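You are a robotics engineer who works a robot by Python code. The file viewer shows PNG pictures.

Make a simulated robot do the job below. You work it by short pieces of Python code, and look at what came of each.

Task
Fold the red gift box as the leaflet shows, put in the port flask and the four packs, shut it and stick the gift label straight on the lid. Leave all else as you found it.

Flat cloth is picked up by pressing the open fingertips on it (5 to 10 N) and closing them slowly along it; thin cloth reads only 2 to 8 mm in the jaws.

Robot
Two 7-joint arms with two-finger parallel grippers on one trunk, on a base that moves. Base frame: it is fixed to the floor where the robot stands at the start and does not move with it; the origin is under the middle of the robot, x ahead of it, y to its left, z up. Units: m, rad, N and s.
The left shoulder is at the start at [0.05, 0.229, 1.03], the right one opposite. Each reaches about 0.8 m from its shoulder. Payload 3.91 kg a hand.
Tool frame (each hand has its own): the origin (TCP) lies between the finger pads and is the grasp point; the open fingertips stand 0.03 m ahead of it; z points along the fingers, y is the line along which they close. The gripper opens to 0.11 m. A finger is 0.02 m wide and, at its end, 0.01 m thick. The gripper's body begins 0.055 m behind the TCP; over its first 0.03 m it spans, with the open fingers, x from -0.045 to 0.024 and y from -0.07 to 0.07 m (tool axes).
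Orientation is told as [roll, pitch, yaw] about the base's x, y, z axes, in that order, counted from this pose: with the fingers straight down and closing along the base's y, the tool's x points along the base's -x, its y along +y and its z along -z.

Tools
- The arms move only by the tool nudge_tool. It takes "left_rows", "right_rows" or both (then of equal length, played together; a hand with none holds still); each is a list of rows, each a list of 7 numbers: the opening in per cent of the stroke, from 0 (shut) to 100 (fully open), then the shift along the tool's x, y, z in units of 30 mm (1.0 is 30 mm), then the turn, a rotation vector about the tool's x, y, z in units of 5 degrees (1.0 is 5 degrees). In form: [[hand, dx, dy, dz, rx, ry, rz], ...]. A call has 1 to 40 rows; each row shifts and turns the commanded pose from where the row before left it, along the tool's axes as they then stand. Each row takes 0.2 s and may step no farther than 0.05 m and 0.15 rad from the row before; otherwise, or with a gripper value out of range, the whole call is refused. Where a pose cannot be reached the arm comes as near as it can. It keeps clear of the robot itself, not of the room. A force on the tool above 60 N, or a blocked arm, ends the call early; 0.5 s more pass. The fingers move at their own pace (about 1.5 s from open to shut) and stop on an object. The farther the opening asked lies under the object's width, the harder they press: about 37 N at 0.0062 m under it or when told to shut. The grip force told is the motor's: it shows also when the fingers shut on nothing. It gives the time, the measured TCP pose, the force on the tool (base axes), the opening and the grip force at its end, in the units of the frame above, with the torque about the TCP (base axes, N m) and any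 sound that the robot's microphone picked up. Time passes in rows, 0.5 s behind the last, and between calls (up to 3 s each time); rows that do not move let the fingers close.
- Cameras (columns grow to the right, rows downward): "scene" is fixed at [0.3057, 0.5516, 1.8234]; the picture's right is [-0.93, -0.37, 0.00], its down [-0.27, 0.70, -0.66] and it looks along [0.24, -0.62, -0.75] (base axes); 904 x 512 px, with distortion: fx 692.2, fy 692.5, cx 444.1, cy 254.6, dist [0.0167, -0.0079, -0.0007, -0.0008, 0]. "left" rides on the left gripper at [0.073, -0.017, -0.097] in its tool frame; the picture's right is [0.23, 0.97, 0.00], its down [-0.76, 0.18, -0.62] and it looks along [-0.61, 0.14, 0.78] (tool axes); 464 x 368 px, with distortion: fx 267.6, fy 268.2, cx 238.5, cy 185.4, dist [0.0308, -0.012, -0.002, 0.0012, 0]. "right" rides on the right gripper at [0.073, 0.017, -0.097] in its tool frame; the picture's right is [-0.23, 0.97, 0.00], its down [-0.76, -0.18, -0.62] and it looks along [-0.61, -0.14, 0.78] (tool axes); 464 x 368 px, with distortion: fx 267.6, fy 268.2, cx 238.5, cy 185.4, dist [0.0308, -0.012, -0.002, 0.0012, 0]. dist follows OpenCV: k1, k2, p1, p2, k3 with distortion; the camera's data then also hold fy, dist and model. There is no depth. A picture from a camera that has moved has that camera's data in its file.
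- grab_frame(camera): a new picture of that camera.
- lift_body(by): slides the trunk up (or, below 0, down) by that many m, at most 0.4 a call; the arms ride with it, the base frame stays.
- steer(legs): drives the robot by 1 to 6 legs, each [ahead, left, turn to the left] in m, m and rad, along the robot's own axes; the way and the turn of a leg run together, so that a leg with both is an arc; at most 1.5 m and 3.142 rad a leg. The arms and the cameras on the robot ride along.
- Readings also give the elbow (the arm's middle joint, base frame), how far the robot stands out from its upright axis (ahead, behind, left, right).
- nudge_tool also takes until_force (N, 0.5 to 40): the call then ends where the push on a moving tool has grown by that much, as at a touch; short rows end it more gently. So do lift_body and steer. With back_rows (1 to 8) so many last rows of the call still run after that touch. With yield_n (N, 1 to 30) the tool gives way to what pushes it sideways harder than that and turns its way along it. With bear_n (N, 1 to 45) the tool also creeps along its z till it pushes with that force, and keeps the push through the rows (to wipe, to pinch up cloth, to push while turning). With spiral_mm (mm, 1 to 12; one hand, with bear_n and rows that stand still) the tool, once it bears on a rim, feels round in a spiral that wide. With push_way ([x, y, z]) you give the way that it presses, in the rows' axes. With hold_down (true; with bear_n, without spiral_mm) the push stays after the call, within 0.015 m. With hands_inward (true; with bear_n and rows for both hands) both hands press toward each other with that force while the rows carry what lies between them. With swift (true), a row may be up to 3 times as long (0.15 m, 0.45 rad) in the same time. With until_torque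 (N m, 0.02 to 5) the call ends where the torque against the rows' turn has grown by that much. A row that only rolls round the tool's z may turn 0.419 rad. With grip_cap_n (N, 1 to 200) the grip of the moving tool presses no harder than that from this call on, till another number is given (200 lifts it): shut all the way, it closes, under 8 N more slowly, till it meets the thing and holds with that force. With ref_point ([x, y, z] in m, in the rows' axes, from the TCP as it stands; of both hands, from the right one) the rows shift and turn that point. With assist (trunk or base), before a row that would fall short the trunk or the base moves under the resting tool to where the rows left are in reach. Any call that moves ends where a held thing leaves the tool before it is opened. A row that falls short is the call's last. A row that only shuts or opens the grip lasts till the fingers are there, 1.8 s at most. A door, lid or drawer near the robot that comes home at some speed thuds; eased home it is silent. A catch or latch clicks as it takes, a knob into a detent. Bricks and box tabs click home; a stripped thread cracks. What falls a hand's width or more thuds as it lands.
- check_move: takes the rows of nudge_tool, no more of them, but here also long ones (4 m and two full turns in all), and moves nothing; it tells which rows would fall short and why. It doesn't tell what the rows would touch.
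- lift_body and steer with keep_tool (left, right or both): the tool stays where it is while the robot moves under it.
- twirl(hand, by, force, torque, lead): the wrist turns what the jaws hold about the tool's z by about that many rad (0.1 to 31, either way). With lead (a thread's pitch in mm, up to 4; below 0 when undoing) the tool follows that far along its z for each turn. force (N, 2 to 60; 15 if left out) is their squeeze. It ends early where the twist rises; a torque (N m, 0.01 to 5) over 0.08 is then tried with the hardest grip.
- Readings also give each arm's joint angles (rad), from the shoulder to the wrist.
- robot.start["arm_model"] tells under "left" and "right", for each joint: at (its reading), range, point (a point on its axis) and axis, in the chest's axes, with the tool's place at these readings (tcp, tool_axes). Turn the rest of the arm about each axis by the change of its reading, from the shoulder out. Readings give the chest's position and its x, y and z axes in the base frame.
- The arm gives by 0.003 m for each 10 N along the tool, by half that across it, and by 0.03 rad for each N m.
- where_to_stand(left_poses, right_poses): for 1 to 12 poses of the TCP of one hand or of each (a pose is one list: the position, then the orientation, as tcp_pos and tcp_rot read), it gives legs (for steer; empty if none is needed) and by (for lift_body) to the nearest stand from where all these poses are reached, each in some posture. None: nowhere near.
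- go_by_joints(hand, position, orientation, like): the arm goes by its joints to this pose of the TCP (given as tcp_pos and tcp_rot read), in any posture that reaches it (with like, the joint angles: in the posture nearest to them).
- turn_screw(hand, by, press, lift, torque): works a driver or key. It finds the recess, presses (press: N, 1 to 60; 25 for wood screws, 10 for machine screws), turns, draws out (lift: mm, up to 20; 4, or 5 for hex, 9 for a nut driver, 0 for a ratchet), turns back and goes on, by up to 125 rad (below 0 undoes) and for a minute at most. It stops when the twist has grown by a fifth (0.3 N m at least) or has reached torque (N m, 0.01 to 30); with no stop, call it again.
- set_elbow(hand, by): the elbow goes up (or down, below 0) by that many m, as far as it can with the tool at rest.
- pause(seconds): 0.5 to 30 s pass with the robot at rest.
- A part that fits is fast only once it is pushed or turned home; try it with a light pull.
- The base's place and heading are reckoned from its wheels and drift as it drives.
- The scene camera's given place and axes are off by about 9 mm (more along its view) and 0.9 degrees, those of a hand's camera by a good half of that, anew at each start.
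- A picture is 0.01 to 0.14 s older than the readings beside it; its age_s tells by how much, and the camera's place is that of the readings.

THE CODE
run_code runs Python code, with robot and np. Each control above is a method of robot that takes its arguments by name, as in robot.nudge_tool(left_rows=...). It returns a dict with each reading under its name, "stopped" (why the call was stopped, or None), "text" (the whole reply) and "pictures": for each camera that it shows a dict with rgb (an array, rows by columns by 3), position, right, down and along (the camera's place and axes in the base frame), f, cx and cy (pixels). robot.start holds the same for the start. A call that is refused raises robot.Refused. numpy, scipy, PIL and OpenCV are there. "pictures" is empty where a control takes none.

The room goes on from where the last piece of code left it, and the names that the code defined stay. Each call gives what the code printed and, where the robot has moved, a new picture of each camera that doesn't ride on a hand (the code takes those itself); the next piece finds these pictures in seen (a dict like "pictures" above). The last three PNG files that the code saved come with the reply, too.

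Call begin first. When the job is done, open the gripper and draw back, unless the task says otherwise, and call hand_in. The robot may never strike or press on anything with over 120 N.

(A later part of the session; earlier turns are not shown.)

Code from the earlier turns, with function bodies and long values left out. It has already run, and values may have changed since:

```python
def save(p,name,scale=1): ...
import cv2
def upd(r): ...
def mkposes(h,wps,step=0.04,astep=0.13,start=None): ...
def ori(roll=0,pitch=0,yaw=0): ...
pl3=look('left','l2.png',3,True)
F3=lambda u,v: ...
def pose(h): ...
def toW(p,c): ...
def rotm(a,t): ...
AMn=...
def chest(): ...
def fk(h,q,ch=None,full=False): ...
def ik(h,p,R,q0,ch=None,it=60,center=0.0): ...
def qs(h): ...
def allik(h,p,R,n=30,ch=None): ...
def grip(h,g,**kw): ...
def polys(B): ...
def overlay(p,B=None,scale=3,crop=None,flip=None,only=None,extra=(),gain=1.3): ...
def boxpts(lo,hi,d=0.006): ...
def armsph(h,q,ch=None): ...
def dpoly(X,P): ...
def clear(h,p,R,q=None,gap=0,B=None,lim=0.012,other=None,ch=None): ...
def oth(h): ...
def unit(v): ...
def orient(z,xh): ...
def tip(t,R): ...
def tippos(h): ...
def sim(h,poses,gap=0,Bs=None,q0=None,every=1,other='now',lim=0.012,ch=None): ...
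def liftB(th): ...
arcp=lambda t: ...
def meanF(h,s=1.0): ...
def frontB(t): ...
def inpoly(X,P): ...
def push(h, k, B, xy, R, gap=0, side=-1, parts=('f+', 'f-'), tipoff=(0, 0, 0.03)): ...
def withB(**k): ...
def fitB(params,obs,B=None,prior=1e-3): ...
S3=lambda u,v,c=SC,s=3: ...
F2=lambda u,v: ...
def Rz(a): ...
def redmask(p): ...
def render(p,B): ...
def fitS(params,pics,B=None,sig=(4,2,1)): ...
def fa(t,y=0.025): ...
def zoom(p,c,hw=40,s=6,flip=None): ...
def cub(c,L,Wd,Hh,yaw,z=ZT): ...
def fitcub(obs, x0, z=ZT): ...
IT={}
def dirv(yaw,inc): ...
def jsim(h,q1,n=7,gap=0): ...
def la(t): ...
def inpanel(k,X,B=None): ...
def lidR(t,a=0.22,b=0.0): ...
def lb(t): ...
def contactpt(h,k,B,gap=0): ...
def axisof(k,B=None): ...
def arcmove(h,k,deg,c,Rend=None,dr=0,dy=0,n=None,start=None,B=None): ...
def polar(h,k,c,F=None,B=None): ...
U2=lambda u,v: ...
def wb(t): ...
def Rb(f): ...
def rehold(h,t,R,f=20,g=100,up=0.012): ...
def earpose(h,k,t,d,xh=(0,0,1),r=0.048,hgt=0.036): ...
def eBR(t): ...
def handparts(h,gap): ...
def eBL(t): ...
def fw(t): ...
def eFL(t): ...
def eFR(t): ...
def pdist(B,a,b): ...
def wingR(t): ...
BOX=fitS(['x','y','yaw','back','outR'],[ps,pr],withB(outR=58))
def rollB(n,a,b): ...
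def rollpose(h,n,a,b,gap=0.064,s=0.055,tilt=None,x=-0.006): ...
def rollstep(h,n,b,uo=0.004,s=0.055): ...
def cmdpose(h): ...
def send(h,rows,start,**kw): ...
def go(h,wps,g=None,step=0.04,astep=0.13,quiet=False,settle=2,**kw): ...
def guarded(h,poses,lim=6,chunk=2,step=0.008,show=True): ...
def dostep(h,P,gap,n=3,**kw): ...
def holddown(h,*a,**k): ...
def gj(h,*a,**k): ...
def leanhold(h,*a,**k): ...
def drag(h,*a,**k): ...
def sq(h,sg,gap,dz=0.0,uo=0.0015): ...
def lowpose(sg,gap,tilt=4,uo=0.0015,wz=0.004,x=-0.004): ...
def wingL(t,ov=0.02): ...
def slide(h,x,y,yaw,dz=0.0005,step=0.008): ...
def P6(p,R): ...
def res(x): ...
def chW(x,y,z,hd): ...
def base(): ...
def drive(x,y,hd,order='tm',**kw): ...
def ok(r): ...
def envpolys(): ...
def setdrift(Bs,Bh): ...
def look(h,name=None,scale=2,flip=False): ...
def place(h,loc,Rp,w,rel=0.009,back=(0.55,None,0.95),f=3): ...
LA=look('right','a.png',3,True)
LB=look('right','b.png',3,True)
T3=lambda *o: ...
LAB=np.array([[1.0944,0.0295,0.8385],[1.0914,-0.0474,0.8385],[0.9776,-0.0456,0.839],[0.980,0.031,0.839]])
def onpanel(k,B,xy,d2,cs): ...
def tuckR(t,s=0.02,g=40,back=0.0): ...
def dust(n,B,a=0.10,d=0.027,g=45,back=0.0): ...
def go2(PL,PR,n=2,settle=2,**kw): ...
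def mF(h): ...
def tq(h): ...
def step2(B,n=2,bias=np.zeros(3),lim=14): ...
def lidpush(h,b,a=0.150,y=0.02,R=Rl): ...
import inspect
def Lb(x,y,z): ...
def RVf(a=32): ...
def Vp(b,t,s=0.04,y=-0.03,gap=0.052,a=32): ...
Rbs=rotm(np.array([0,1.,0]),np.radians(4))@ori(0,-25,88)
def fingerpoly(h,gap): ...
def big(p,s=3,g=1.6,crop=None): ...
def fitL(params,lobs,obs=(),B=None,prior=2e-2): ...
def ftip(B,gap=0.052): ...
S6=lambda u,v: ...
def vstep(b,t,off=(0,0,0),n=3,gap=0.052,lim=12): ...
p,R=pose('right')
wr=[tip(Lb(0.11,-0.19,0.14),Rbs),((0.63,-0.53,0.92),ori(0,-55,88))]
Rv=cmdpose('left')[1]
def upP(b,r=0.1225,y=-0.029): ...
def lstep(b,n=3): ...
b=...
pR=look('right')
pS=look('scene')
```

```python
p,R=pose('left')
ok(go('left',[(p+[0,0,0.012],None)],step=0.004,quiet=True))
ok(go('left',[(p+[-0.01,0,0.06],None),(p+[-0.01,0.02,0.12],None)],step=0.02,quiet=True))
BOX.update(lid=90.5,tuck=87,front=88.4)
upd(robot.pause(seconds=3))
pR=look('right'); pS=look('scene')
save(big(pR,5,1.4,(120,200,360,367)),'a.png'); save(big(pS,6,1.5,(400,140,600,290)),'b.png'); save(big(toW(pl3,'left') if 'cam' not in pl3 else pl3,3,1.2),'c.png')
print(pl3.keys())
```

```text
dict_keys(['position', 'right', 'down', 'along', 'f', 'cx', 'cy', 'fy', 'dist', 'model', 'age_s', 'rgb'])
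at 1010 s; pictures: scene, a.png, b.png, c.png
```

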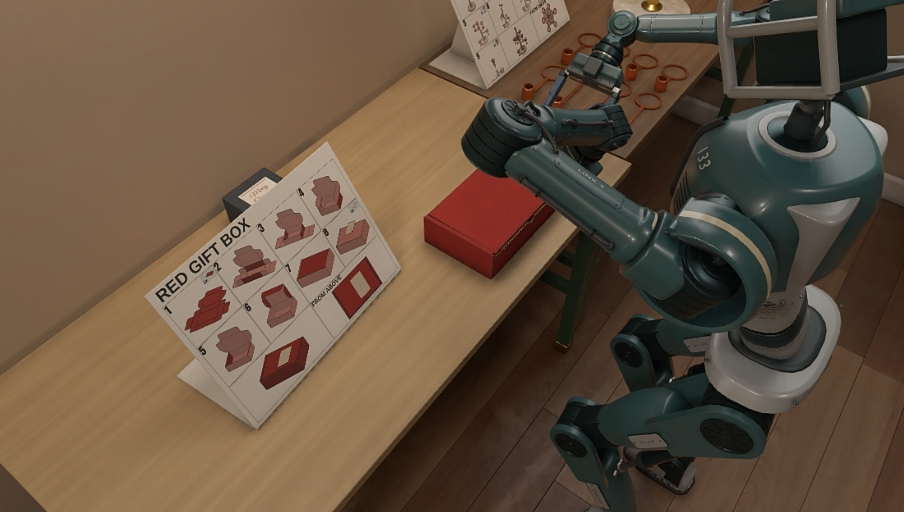

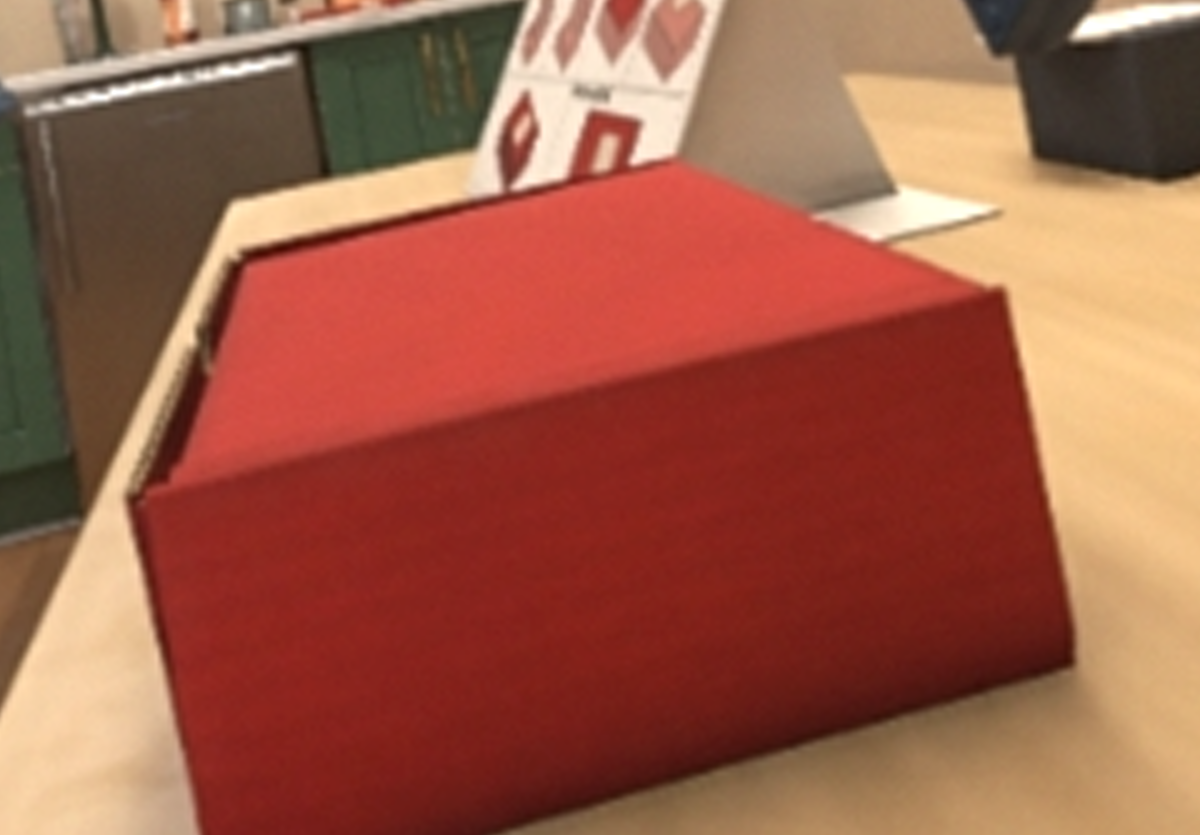

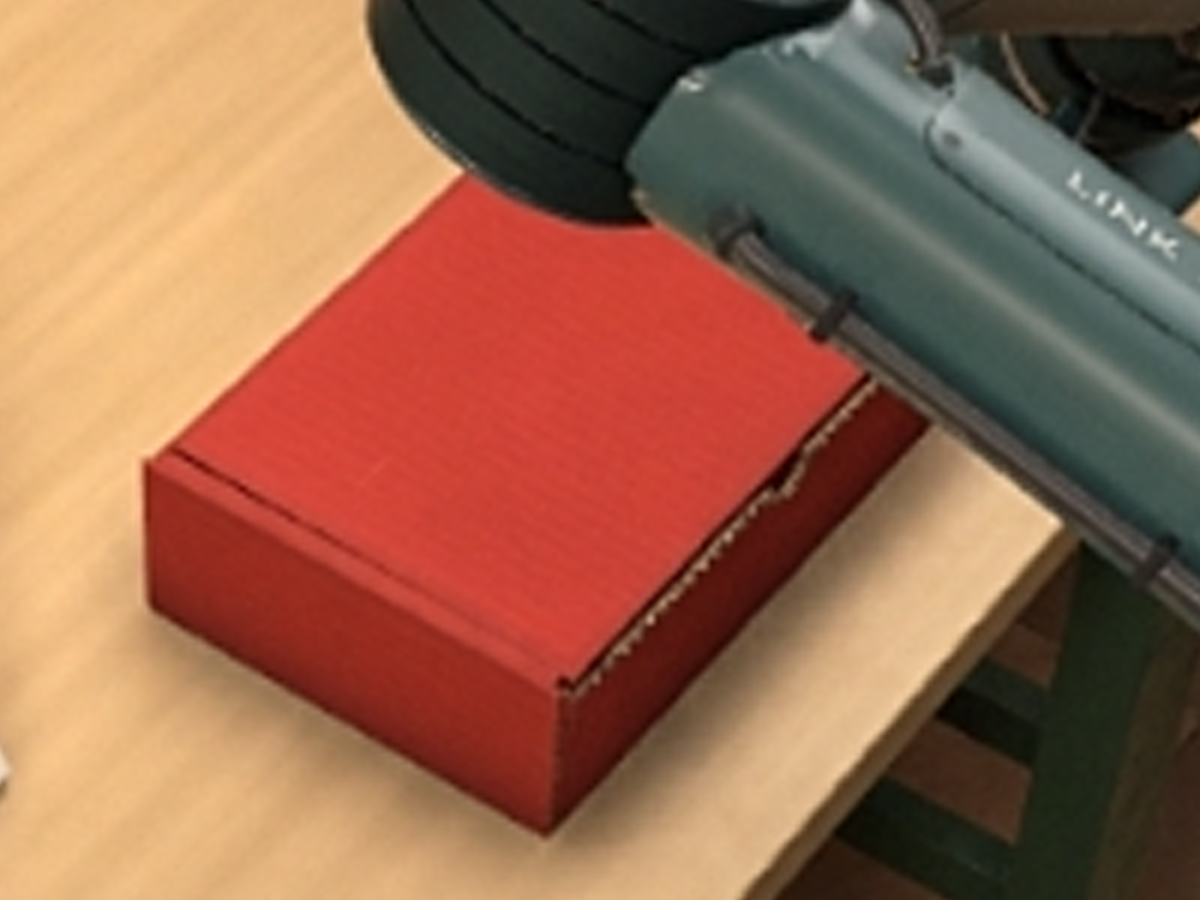

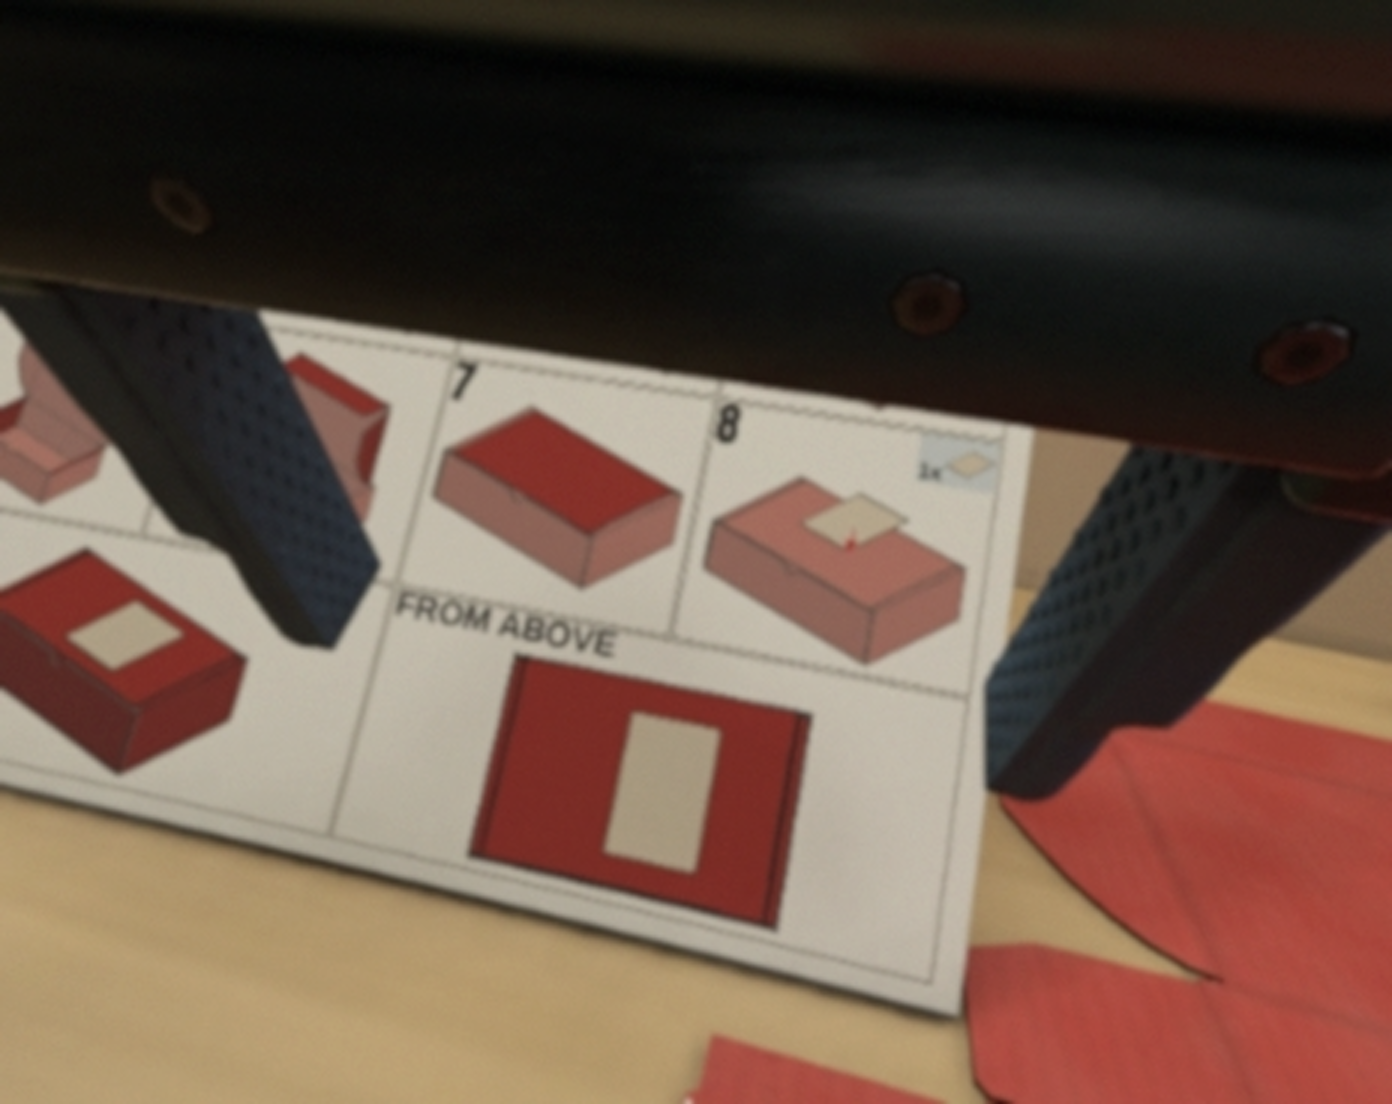

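```python
p3=toW(pl3,'left')
def undist(p,uv):
    K=np.array([[p['f'],0,p['cx']],[0,p['fy'],p['cy']],[0,0,1.]]); return cv2.undistortPoints(np.array(uv,float).reshape(-1,1,2),K,np.array(p['dist'],float)).reshape(-1,2)
O=undist(p3,[F3(*a) for a in[(517,655),(812,714),(776,930),(469,855)]]); Lq=undist(p3,[F3(*a) for a in[(632,711),(721,729),(696,874),(603,852)]])
w_,d_=0.2565,0.172
H=cv2.getPerspectiveTransform(O.astype(np.float32),np.array([(d_/2,w_/2),(d_/2,-w_/2),(-d_/2,-w_/2),(-d_/2,w_/2)],np.float32))
Q=cv2.perspectiveTransform(Lq[None].astype(np.float32),H)[0]; print(np.round(Q,4),Q.mean(0))
save(big(LA if 'cam' in LA else toW(LA,'right'),3,1.1),'a.png'); save(big(LB if 'cam' in LB else toW(LB,'right'),3,1.1),'b.png'); print(LA['position'],LB['position'],LAB,IT['disp'])
for k,v in envpolys().items(): print(k,np.round(v,3).tolist())
```

```text
[[ 0.0583  0.0188]
 [ 0.0586 -0.0575]
 [-0.0591 -0.0592]
 [-0.0592  0.0183]] [-0.0003 -0.0199]
[ 0.9368 -0.247   1.0449] [ 0.9937 -0.2815  0.9343] [[ 1.0944  0.0295  0.8385]
 [ 1.0914 -0.0474  0.8385]
 [ 0.9776 -0.0456  0.839 ]
 [ 0.98    0.031   0.839 ]] [ 1.0667 -0.0056  0.1089  0.1156  0.0742 -1.3655]
table [[0.511, -1.5, 0.76], [1.15, -1.5, 0.76], [1.15, 0.655, 0.76], [0.511, 0.655, 0.76]]
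leaf [[0.737, -0.045, 0.76], [0.715, 0.372, 0.76], [0.856, 0.382, 1.03], [0.871, -0.03, 1.03]]
leaf2 [[0.871, -0.03, 1.03], [0.856, 0.382, 1.03], [0.905, 0.382, 0.76], [0.927, -0.035, 0.76]]
rings [[0.55, -1.5, 0.8], [0.95, -1.5, 0.8], [0.95, -0.66, 0.8], [0.55, -0.66, 0.8]]
wall [[1.165, -1.0, 0.7], [1.165, 1.0, 0.7], [1.165, 1.0, 2.0], [1.165, -1.0, 2.0]]
disp [[1.011, -0.062, 0.834], [1.12, -0.065, 0.834], [1.122, 0.051, 0.834], [1.014, 0.053, 0.834]]
leafN [[0.932, -0.659, 0.76], [0.932, -1.079, 0.76], [1.067, -1.079, 1.03], [1.067, -0.659, 1.03]]
at 1010 s; pictures: a.png, b.png
```

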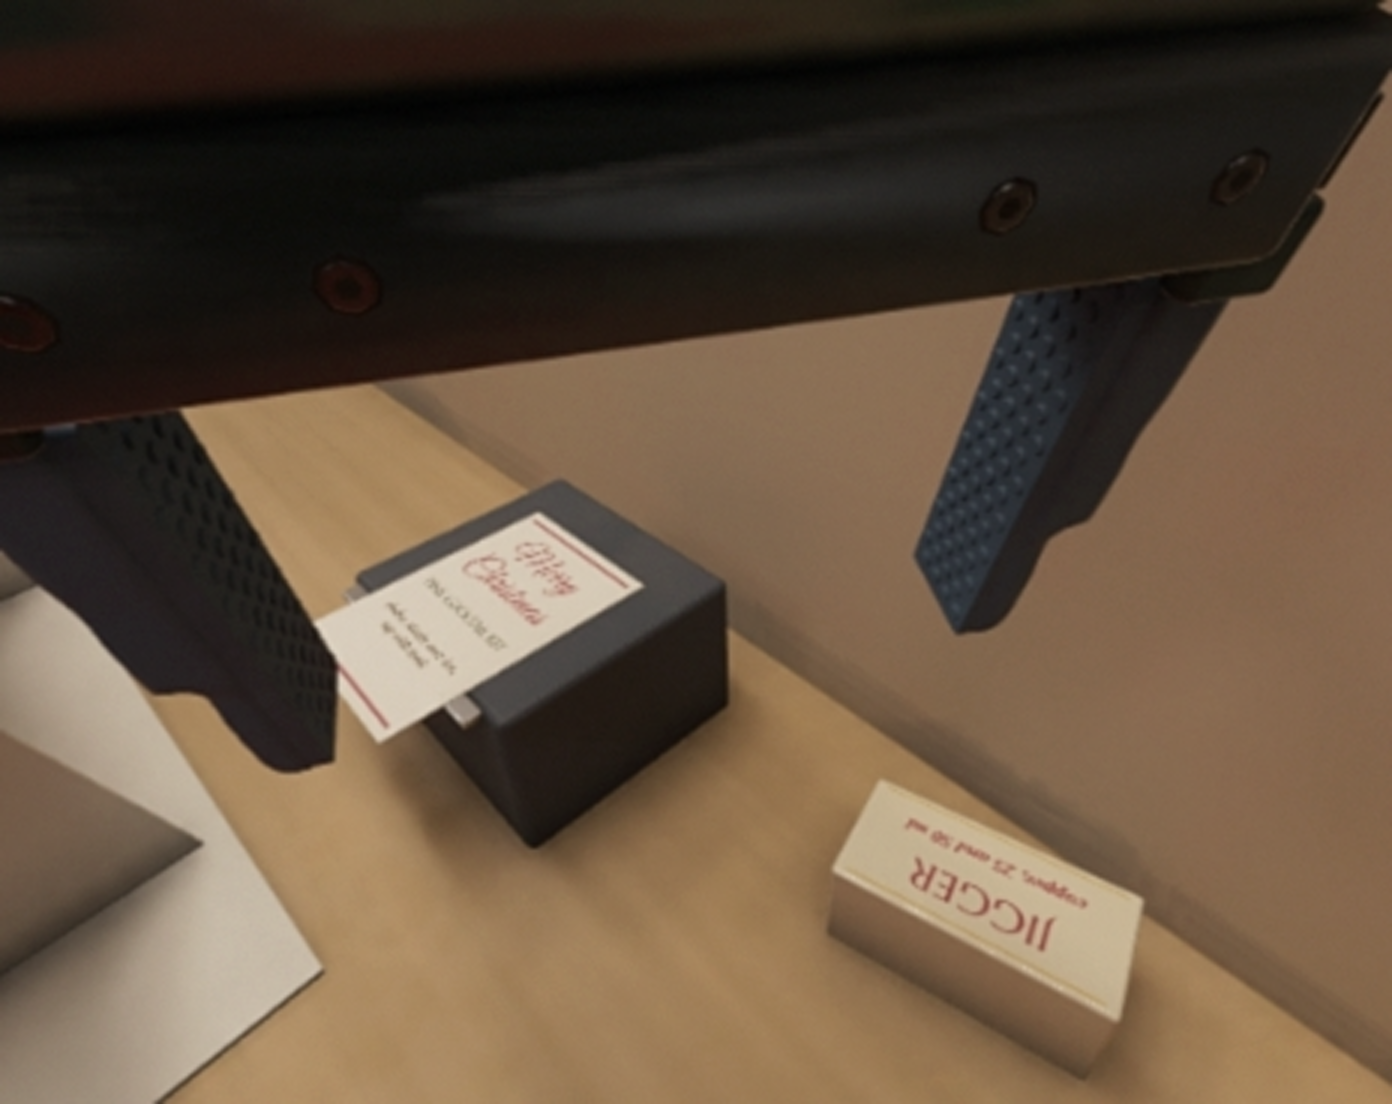

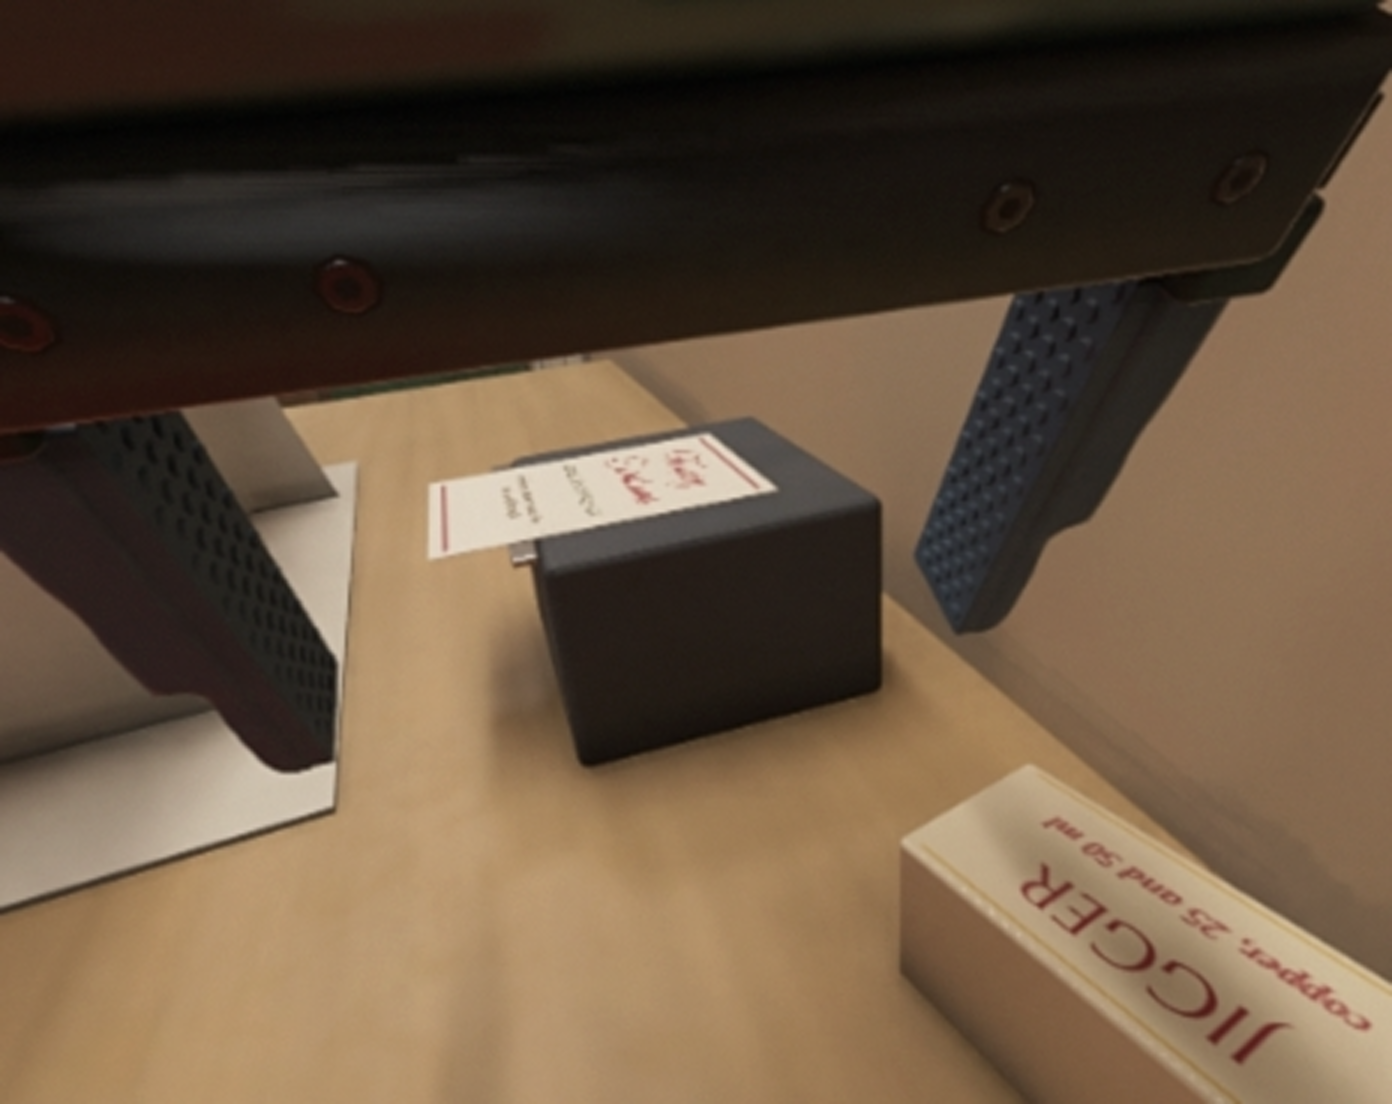

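```python
print(np.round(AMn['right']['rng'],2)); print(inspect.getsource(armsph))
def RH(psi,pitch=0):
    z=np.array([np.cos(np.radians(psi)),np.sin(np.radians(psi)),0]); x=np.array([z[1],-z[0],0]); return rotm(np.array([0,1.,0]),np.radians(pitch))@orient(z,x)
for psi in(25,35,45):
    P=tip([0.993,-0.012,0.839],RH(psi))
    for st in[(0.25,-0.05,1.10,0),(0.25,0.05,1.10,0),(0.25,-0.15,1.10,20),(0.25,-0.05,1.16,20),(0.25,-0.05,1.02,0)]:
        ch=chW(*st); S=allik('right',*P,n=14,ch=ch)
        print(psi,st)
        for mg,q,el in S[:3]: print('   %.2f'%mg,np.round(q,1),'el',np.round(el,2),clear('right',*P,q,0.02,lim=0.025,ch=ch))
```

```text
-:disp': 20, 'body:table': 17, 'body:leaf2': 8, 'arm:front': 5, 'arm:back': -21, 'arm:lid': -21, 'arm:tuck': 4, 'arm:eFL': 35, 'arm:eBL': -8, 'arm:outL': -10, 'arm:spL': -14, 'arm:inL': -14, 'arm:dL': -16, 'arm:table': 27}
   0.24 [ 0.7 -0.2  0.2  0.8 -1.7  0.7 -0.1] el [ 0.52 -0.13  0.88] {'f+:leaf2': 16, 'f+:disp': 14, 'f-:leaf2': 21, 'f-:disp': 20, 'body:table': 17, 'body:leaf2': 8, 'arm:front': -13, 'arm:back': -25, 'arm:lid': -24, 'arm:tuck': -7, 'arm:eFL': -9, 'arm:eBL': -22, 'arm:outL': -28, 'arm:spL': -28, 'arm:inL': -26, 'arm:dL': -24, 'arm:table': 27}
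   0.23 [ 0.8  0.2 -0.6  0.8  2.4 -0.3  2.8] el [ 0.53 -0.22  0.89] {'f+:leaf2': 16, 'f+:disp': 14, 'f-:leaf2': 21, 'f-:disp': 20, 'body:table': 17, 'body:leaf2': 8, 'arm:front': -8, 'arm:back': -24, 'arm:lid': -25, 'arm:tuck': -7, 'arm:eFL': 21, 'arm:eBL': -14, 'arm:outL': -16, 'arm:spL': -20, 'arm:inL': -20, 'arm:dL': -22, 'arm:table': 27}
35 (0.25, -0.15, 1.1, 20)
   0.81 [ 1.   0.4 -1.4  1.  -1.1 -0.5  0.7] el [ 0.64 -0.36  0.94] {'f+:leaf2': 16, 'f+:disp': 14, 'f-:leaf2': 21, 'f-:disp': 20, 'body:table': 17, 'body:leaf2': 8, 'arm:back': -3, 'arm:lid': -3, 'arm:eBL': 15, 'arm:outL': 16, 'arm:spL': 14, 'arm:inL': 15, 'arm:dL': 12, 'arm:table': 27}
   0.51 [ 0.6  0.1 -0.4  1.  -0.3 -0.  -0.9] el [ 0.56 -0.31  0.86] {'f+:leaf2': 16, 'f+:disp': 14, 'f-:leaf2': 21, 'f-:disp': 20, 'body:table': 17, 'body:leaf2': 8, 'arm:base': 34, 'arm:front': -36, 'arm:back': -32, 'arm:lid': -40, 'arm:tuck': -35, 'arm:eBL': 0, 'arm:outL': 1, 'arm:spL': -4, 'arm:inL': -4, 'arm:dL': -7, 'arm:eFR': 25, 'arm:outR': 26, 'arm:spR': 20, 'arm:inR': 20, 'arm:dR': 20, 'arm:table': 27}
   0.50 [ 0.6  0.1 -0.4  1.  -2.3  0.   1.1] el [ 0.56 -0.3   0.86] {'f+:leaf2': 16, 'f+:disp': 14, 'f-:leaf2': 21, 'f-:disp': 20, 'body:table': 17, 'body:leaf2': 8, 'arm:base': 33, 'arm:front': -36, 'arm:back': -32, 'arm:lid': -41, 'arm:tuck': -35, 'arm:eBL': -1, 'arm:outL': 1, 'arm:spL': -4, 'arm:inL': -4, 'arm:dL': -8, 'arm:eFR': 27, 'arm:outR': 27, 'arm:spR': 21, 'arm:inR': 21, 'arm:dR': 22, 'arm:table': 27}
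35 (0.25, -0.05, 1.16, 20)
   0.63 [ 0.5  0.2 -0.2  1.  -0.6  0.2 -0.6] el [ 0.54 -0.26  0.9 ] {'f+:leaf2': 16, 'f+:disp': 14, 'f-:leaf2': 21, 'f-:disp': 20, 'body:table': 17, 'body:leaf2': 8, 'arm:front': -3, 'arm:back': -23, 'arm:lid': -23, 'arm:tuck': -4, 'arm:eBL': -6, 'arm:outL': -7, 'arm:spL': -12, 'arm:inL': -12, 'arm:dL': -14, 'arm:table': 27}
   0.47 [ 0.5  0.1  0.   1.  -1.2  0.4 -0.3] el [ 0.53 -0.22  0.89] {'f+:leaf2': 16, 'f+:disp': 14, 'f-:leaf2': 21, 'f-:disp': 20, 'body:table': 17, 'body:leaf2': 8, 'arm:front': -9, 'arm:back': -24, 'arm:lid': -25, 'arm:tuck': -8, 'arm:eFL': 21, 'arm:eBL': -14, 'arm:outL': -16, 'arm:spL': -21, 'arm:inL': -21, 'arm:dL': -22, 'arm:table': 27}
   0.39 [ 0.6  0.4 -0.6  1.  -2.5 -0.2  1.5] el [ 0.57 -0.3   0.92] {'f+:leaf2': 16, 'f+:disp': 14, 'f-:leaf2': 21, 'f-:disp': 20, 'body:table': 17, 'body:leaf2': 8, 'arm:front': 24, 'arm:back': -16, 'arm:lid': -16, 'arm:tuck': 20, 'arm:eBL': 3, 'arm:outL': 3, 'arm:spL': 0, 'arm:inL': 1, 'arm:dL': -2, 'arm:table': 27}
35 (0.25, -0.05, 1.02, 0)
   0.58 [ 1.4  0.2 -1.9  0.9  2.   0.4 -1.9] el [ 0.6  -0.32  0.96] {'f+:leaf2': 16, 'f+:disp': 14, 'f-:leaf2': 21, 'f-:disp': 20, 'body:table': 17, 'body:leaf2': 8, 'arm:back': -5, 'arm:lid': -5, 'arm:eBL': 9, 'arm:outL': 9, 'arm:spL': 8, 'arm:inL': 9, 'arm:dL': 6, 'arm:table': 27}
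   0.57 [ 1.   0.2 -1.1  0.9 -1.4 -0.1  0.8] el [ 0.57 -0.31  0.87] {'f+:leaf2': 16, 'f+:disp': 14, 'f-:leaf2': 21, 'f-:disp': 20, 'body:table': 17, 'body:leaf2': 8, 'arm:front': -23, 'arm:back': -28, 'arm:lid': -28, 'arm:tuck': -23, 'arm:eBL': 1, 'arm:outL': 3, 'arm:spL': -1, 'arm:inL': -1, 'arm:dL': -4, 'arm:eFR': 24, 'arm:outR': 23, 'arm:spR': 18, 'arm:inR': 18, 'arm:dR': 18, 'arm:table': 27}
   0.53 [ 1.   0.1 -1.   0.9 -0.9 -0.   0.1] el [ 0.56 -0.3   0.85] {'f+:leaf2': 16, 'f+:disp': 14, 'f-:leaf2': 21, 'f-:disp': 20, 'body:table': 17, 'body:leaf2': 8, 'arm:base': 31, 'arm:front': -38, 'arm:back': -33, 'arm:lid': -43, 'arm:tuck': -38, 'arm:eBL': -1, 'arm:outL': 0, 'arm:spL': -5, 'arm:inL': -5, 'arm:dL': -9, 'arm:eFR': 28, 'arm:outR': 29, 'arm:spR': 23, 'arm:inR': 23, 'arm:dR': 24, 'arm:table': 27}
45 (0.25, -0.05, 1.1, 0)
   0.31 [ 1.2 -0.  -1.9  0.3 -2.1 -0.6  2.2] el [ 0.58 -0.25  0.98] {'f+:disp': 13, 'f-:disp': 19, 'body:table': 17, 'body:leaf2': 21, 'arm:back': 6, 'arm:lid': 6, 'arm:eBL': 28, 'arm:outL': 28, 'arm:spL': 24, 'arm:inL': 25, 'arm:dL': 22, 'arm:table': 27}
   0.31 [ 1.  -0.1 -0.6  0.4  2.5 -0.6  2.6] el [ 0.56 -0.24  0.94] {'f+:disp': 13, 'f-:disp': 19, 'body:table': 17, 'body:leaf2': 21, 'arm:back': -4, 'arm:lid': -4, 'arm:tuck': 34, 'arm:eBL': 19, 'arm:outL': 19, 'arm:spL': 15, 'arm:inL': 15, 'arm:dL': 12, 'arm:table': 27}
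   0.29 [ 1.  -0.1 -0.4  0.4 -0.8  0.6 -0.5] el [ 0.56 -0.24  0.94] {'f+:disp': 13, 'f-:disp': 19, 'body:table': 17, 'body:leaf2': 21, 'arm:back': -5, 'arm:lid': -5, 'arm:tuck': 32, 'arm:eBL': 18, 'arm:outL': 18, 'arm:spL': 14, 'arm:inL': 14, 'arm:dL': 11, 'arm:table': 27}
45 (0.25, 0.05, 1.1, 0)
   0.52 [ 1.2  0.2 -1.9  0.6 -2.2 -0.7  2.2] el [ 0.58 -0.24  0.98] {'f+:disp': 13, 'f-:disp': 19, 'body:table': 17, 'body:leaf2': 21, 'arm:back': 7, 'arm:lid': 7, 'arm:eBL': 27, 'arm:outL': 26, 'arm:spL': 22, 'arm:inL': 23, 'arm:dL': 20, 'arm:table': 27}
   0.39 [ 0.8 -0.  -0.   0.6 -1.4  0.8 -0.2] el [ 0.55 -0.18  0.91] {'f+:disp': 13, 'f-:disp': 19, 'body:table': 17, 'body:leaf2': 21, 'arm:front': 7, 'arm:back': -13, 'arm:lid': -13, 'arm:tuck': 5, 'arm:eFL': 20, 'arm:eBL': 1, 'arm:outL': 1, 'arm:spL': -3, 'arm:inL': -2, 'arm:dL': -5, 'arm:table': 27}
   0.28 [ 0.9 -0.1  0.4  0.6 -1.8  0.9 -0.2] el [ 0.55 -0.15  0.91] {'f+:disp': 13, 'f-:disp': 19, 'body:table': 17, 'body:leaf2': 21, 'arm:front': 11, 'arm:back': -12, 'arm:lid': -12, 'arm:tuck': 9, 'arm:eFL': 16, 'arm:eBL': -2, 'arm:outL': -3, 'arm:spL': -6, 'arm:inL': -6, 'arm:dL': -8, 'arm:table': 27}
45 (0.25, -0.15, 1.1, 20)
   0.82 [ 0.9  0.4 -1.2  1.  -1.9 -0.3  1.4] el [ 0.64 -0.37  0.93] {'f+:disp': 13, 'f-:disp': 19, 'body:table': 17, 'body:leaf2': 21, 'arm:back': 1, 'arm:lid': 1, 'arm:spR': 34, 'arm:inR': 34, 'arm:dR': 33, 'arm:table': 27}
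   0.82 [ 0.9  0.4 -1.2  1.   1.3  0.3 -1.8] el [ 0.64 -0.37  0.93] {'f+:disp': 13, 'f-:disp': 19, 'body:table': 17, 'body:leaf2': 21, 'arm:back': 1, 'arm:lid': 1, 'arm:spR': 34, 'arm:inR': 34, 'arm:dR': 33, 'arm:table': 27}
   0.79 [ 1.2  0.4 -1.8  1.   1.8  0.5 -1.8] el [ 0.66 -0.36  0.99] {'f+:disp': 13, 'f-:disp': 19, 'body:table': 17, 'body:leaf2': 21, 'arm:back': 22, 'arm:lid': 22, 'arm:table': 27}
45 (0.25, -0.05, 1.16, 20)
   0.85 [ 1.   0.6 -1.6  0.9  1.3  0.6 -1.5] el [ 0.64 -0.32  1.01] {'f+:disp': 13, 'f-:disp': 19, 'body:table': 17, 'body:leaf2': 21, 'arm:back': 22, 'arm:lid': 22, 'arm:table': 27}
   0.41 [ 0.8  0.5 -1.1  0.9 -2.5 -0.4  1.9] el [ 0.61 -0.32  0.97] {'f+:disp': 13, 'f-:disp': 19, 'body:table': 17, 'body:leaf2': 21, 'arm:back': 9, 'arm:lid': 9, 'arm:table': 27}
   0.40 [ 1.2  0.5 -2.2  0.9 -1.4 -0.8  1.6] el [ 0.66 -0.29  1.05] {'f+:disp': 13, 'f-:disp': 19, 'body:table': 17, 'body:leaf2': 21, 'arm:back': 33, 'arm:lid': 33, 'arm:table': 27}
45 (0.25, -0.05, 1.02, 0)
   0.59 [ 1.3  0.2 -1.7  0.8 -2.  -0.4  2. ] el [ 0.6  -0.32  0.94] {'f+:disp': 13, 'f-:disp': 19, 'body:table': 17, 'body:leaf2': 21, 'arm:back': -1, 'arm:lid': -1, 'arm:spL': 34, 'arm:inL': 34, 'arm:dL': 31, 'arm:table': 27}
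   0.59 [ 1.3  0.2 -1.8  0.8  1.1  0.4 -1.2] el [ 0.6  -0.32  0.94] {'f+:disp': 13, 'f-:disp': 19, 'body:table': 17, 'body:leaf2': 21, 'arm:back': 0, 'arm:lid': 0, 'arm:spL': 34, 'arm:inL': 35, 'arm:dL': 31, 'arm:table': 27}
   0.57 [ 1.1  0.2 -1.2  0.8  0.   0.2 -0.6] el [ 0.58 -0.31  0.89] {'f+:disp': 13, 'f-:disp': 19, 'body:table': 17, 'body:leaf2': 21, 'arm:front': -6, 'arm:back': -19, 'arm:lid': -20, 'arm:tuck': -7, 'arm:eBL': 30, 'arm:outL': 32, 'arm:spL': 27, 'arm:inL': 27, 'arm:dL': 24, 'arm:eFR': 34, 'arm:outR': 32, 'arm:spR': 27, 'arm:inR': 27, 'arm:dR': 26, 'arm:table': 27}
at 1010 s; pictures: none, as the robot has not moved
```

```python
print(np.round(AMn['right']['rng'],2).tolist(),np.round(qs('right'),2))
def armclr(h,q,ch,B=None):
    S=armsph(h,q,ch); return min((dpoly(S[:,:3],P)-S[:,3]).min() for k,P in polys(B or BOX).items() if k in('lid','back','outL','outR','front'))
res=[]
for psi in(40,50):
  P=tip([0.993,-0.012,0.839],RH(psi))
  for hd in(20,35,50):
    for y in(-0.2,-0.1,0.0):
      for z in(1.16,1.24):
        ch=chW(0.26,y,z,hd)
        q,e=ik('right',*P,np.array([1.0,0.6,-1.7,1.0,1.4,0.7,-1.5]),ch,center=0.05,it=60)
        if e>1e-3: continue
        m=AMn['right']; mg=np.minimum(q-m['rng'][:,0],m['rng'][:,1]-q).min()
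        res.append((psi,hd,y,z,round(mg,2),round(armclr('right',q,ch)*1000),np.round(q,1).tolist()))
for r_ in res: print(r_)
```

```text
[[-1.15, 2.97], [-0.4, 2.57], [-2.57, 2.57], [0.03, 2.51], [-2.86, 2.86], [-2.01, 2.01], [-3.0, 3.0]] [ 1.19  1.15 -1.39  1.52  2.4  -1.15 -1.49]
(40, 20, -0.2, 1.16, np.float64(0.54), 11, [1.0, 0.1, -1.5, 0.6, 1.6, 0.5, -1.8])
(40, 20, -0.1, 1.16, np.float64(0.89), 13, [0.9, 0.5, -1.5, 0.9, 1.6, 0.6, -1.9])
(40, 20, -0.1, 1.24, np.float64(0.1), 17, [0.9, 0.1, -1.6, 0.1, 1.1, 0.8, -1.3])
(40, 20, 0.0, 1.16, np.float64(0.95), 16, [0.9, 0.7, -1.6, 1.1, 1.5, 0.6, -1.7])
(40, 20, 0.0, 1.24, np.float64(0.54), 20, [0.9, 0.5, -1.7, 0.6, 1.3, 0.8, -1.4])
(40, 35, -0.2, 1.16, np.float64(0.8), 20, [0.9, 0.6, -1.4, 1.1, 1.9, 0.6, -2.2])
(40, 35, -0.2, 1.24, np.float64(0.53), 24, [0.8, 0.4, -1.5, 0.6, 1.6, 0.7, -1.8])
(40, 35, -0.1, 1.16, np.float64(0.96), 24, [0.8, 0.9, -1.5, 1.3, 1.8, 0.7, -2.0])
(40, 35, -0.1, 1.24, np.float64(0.83), 26, [0.7, 0.7, -1.5, 0.9, 1.6, 0.8, -1.8])
(40, 35, 0.0, 1.16, np.float64(1.03), 25, [0.8, 1.1, -1.5, 1.3, 1.7, 0.8, -1.8])
(40, 35, 0.0, 1.24, np.float64(0.91), 27, [0.7, 0.9, -1.6, 0.9, 1.5, 0.9, -1.6])
(40, 50, -0.2, 1.16, np.float64(0.79), 27, [0.7, 1.0, -1.4, 1.3, 2.1, 0.8, -2.2])
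(40, 50, -0.2, 1.24, np.float64(0.93), 27, [0.6, 0.8, -1.4, 1.0, 1.8, 0.9, -2.0])
(40, 50, -0.1, 1.16, np.float64(0.92), 27, [0.6, 1.2, -1.5, 1.5, 1.9, 0.9, -2.0])
(40, 50, -0.1, 1.24, np.float64(1.03), 27, [0.5, 1.0, -1.5, 1.1, 1.8, 1.0, -1.8])
(40, 50, 0.0, 1.16, np.float64(0.96), 27, [0.5, 1.4, -1.6, 1.5, 1.8, 1.0, -1.7])
(40, 50, 0.0, 1.24, np.float64(0.89), 27, [0.5, 1.1, -1.6, 1.1, 1.8, 1.1, -1.6])
(50, 20, -0.2, 1.16, np.float64(0.35), 29, [1.1, 0.1, -1.8, 0.4, 1.2, 0.6, -1.3])
(50, 20, -0.1, 1.16, np.float64(0.76), 34, [1.0, 0.5, -1.7, 0.8, 1.3, 0.6, -1.4])
(50, 20, 0.0, 1.16, np.float64(0.77), 34, [1.0, 0.7, -1.8, 0.9, 1.2, 0.7, -1.3])
(50, 35, -0.2, 1.16, np.float64(0.94), 42, [0.9, 0.7, -1.6, 1.0, 1.6, 0.6, -1.8])
(50, 35, -0.2, 1.24, np.float64(0.34), 40, [0.9, 0.3, -1.7, 0.4, 1.4, 0.8, -1.3])
(50, 35, -0.1, 1.16, np.float64(0.95), 44, [0.9, 0.9, -1.6, 1.1, 1.5, 0.7, -1.6])
(50, 35, -0.1, 1.24, np.float64(0.68), 46, [0.8, 0.7, -1.7, 0.7, 1.4, 0.8, -1.4])
(50, 35, 0.0, 1.16, np.float64(0.87), 45, [0.9, 1.1, -1.7, 1.2, 1.4, 0.8, -1.4])
(50, 35, 0.0, 1.24, np.float64(0.73), 48, [0.8, 0.8, -1.7, 0.8, 1.3, 1.0, -1.3])
(50, 50, -0.2, 1.16, np.float64(1.08), 54, [0.8, 1.0, -1.5, 1.3, 1.8, 0.7, -1.9])
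(50, 50, -0.2, 1.24, np.float64(0.84), 54, [0.7, 0.8, -1.5, 0.9, 1.6, 0.9, -1.7])
(50, 50, -0.1, 1.16, np.float64(0.99), 54, [0.7, 1.2, -1.6, 1.4, 1.7, 0.9, -1.7])
(50, 50, -0.1, 1.24, np.float64(0.95), 54, [0.6, 1.0, -1.6, 1.0, 1.6, 1.0, -1.6])
(50, 50, 0.0, 1.16, np.float64(0.89), 54, [0.6, 1.4, -1.7, 1.3, 1.6, 1.0, -1.5])
(50, 50, 0.0, 1.24, np.float64(0.85), 54, [0.5, 1.1, -1.7, 1.0, 1.5, 1.2, -1.4])
at 1010 s; pictures: none, as the robot has not moved
```

```python
ch=chW(0.26,-0.08,1.19,42); PSI=38
G=tip([0.991,-0.005,0.839],RH(PSI)); zz=RH(PSI)[:,2]
PRE=(np.array([0.80,-0.27,1.0]),RH(PSI))
wp=[PRE,(G[0]-0.10*zz+[0.02,-0.03,0.08],G[1]),(G[0]-0.05*zz,G[1]),G]
qg,e=ik('right',*G,np.array([0.7,1.0,-1.5,1.2,1.8,0.9,-1.9]),ch,center=0.05); print(np.round(qg,2),e)
PP=mkposes('right',wp[::-1][1:],start=G)
_envB0=envpolys
def envpolys():
    E=_envB0(); E.pop('leaf2',None); E['plate']=np.array([[0.737,-0.045,0.763],[0.932,-0.05,0.763],[0.91,0.385,0.763],[0.715,0.372,0.763]]); return E
qpre=sim('right',[G]+PP,0.03,q0=qg,ch=ch,other=None,lim=0.025); print(np.round(qpre,2))
# same joints at the present stand, trunk at 1.19
ch0=chW(*chest()[0][:2],1.19,base()[2]); p_,R_=fk('right',qpre,ch0); print(np.round(p_,3),np.round(R_[:,2],2),np.round(fk('right',qpre,ch0,True)[2][3],2))
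```

```text
[ 0.68  1.   -1.47  1.28  1.86  0.85 -2.  ] 9.248077854576588e-06
0 [ 0.967 -0.023  0.839]  j7 0.99 {'f+:disp': 18, 'f-:disp': 25, 'body:table': 17, 'body:plate': 14, 'arm:back': 20, 'arm:lid': 20, 'arm:eBL': 20, 'arm:outL': 22, 'arm:spL': 23, 'arm:inL': 24, 'arm:dL': 22, 'arm:table': 27}
1 [ 0.948 -0.039  0.839]  j7 0.96 {'body:table': 17, 'body:plate': 15, 'arm:back': 0, 'arm:lid': 0, 'arm:eBL': 3, 'arm:outL': 5, 'arm:spL': 4, 'arm:inL': 5, 'arm:dL': 3, 'arm:table': 27}
2 [ 0.928 -0.054  0.839]  j7 0.94 {'body:table': 17, 'arm:base': 33, 'arm:back': -19, 'arm:lid': -19, 'arm:eBL': -7, 'arm:outL': -4, 'arm:spL': -7, 'arm:inL': -6, 'arm:dL': -10, 'arm:table': 27}
3 [ 0.921 -0.075  0.866]  j7 0.92 {'arm:back': -11, 'arm:lid': -11, 'arm:eBL': 15, 'arm:outL': 15, 'arm:spL': 11, 'arm:inL': 12, 'arm:dL': 9}
4 [ 0.915 -0.095  0.892]  j4 0.82 {'arm:back': 9, 'arm:lid': 9}
5 [ 0.909 -0.115  0.919]  j4 0.71 {'arm:back': 33, 'arm:lid': 33}
6 [ 0.89  -0.141  0.932]  j4 0.62 {}
7 [ 0.872 -0.167  0.946]  j4 0.55 {}
8 [ 0.854 -0.193  0.96 ]  j4 0.48 {}
9 [ 0.836 -0.218  0.973]  j4 0.43 {}
10 [ 0.818 -0.244  0.986]  j4 0.39 {}
11 [ 0.8  -0.27  1.  ]  j4 0.36 {}
[ 0.24  1.98 -1.61  2.16  1.66  1.38 -1.76]
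[ 0.433 -0.769  1.   ] [ 1.   -0.08 -0.  ] [ 0.18 -0.78  1.29]
at 1010 s; pictures: none, as the robot has not moved
```

```python
grip('right',0)
PB2=[tip(Lb(0.04,-0.21,0.16),Rbs),tip(Lb(0.115,-0.19,0.14),Rbs),tip(Lb(0.115,-0.02,0.11),Rbs),tip(Lb(0.108,-0.018,0.04),Rbs)]
q=sim('right',mkposes('right',PB2+[tip(Lb(0.065,-0.018,0.04),Rbs)]),0,[False]*40,every=4)
ok(go('right',PB2[:3],quiet=True)); ok(go('right',PB2[3:],quiet=True,step=0.02))
g=guarded('right',[tip(Lb(0.064,-0.018,0.04),Rbs)],lim=6,chunk=4,step=0.004)
p,R=cmdpose('right'); ok(go('right',[(p,None),(p+[0.015,0,0.01],None),(p+[0.015,0,0.09],None)],quiet=True,step=0.015))
BOX.update(x=BOX['x']-0.036)
ok(go('right',[((0.62,-0.53,0.98),ori(0,-45,88))],g=100,quiet=True))
pR=look('right'); save(overlay(pR,scale=3,only=['lid','front','outR','outL']),'a.png')
```

```text
0 [ 0.643 -0.522  0.926]  j5 0.60 {}
4 [ 0.695 -0.487  0.948]  j6 0.57 {}
8 [ 0.772 -0.435  0.922]  j6 0.55 {}
12 [ 0.774 -0.299  0.898]  j2 0.52 {}
16 [ 0.724 -0.296  0.828]  j2 0.66 {}
[[1.4, 0.1, 1.7], [1.8, 0.3, -0.1], [1.0, -0.3, 0.3]]
at 1025 s; pictures: scene, a.png
```

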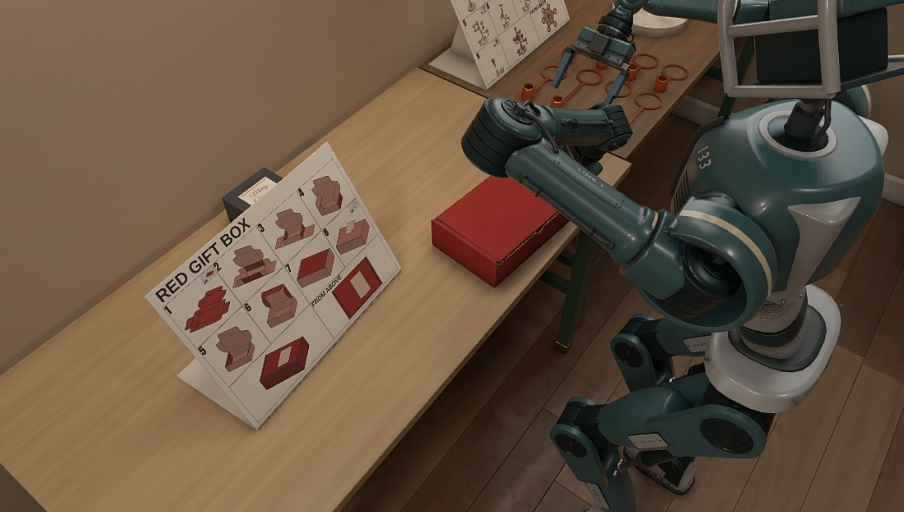

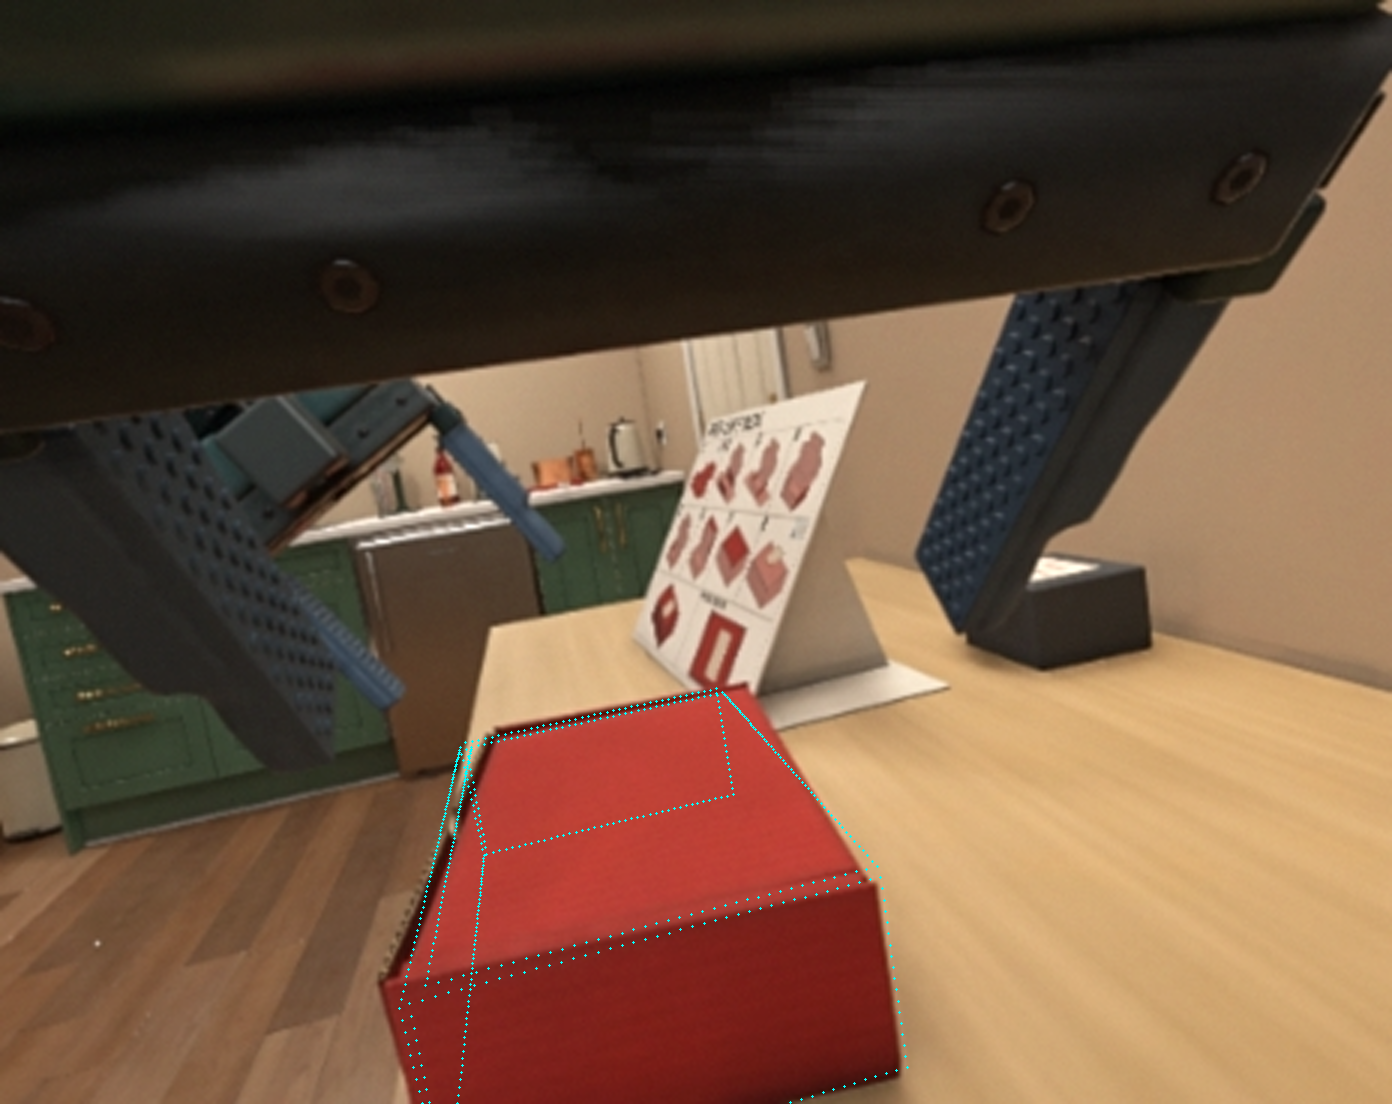

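```python
obs=[(pR,'outR',(-0.085,-0.201),F3(386,983)),(pR,'outR',(0.086,-0.201),F3(876,884)),(pR,'outR',(0.086,-0.1265),F3(899,1073)),(pR,'outL',(-0.085,0.201),F3(495,728)),(pR,'outL',(0.086,0.201),F3(747,685))]
B_fit=fitB(['x','y','yaw'],obs); BOX.update({k:B_fit[k] for k in('x','y','yaw')})
print([np.round(Lb(a,b,0)[:2],3) for a in(-0.087,0.087) for b in(-0.128,0.128)])
t0=Lb(0.108,0.07,0.04); print(t0)
PB3=[tip(Lb(0.115,-0.19,0.14),Rbs),tip(Lb(0.115,0.07,0.11),Rbs),tip(t0,Rbs),tip(t0+[-0.02,0,0],Rbs)]
q=sim('right',mkposes('right',PB3),0,every=3,lim=0.02)
```

```text
{'x': 0.6284, 'y': -0.2589, 'yaw': -7.0} res [-1.1  0.2  1.1  0.1 -0.1 -0.9  0.5 -0.6 -0.3  0.5]
[array([ 0.526, -0.375]), array([ 0.558, -0.121]), array([ 0.699, -0.397]), array([ 0.73 , -0.142])]
[ 0.7441 -0.2026  0.801 ]
0 [ 0.645 -0.514  0.968]  j6 0.72 {}
3 [ 0.721 -0.474  0.928]  j6 0.59 {}
6 [ 0.734 -0.364  0.915]  j6 0.65 {}
9 [ 0.748 -0.253  0.902]  j2 0.51 {}
12 [ 0.746 -0.215  0.828]  j2 0.33 {'f+:back': 10, 'f+:lid': 11}
13 [ 0.726 -0.215  0.828]  j2 0.43 {'f+:back': 0, 'f+:lid': 1, 'f-:back': 3, 'f-:lid': 6}
at 1025 s; pictures: none, as the robot has not moved
```

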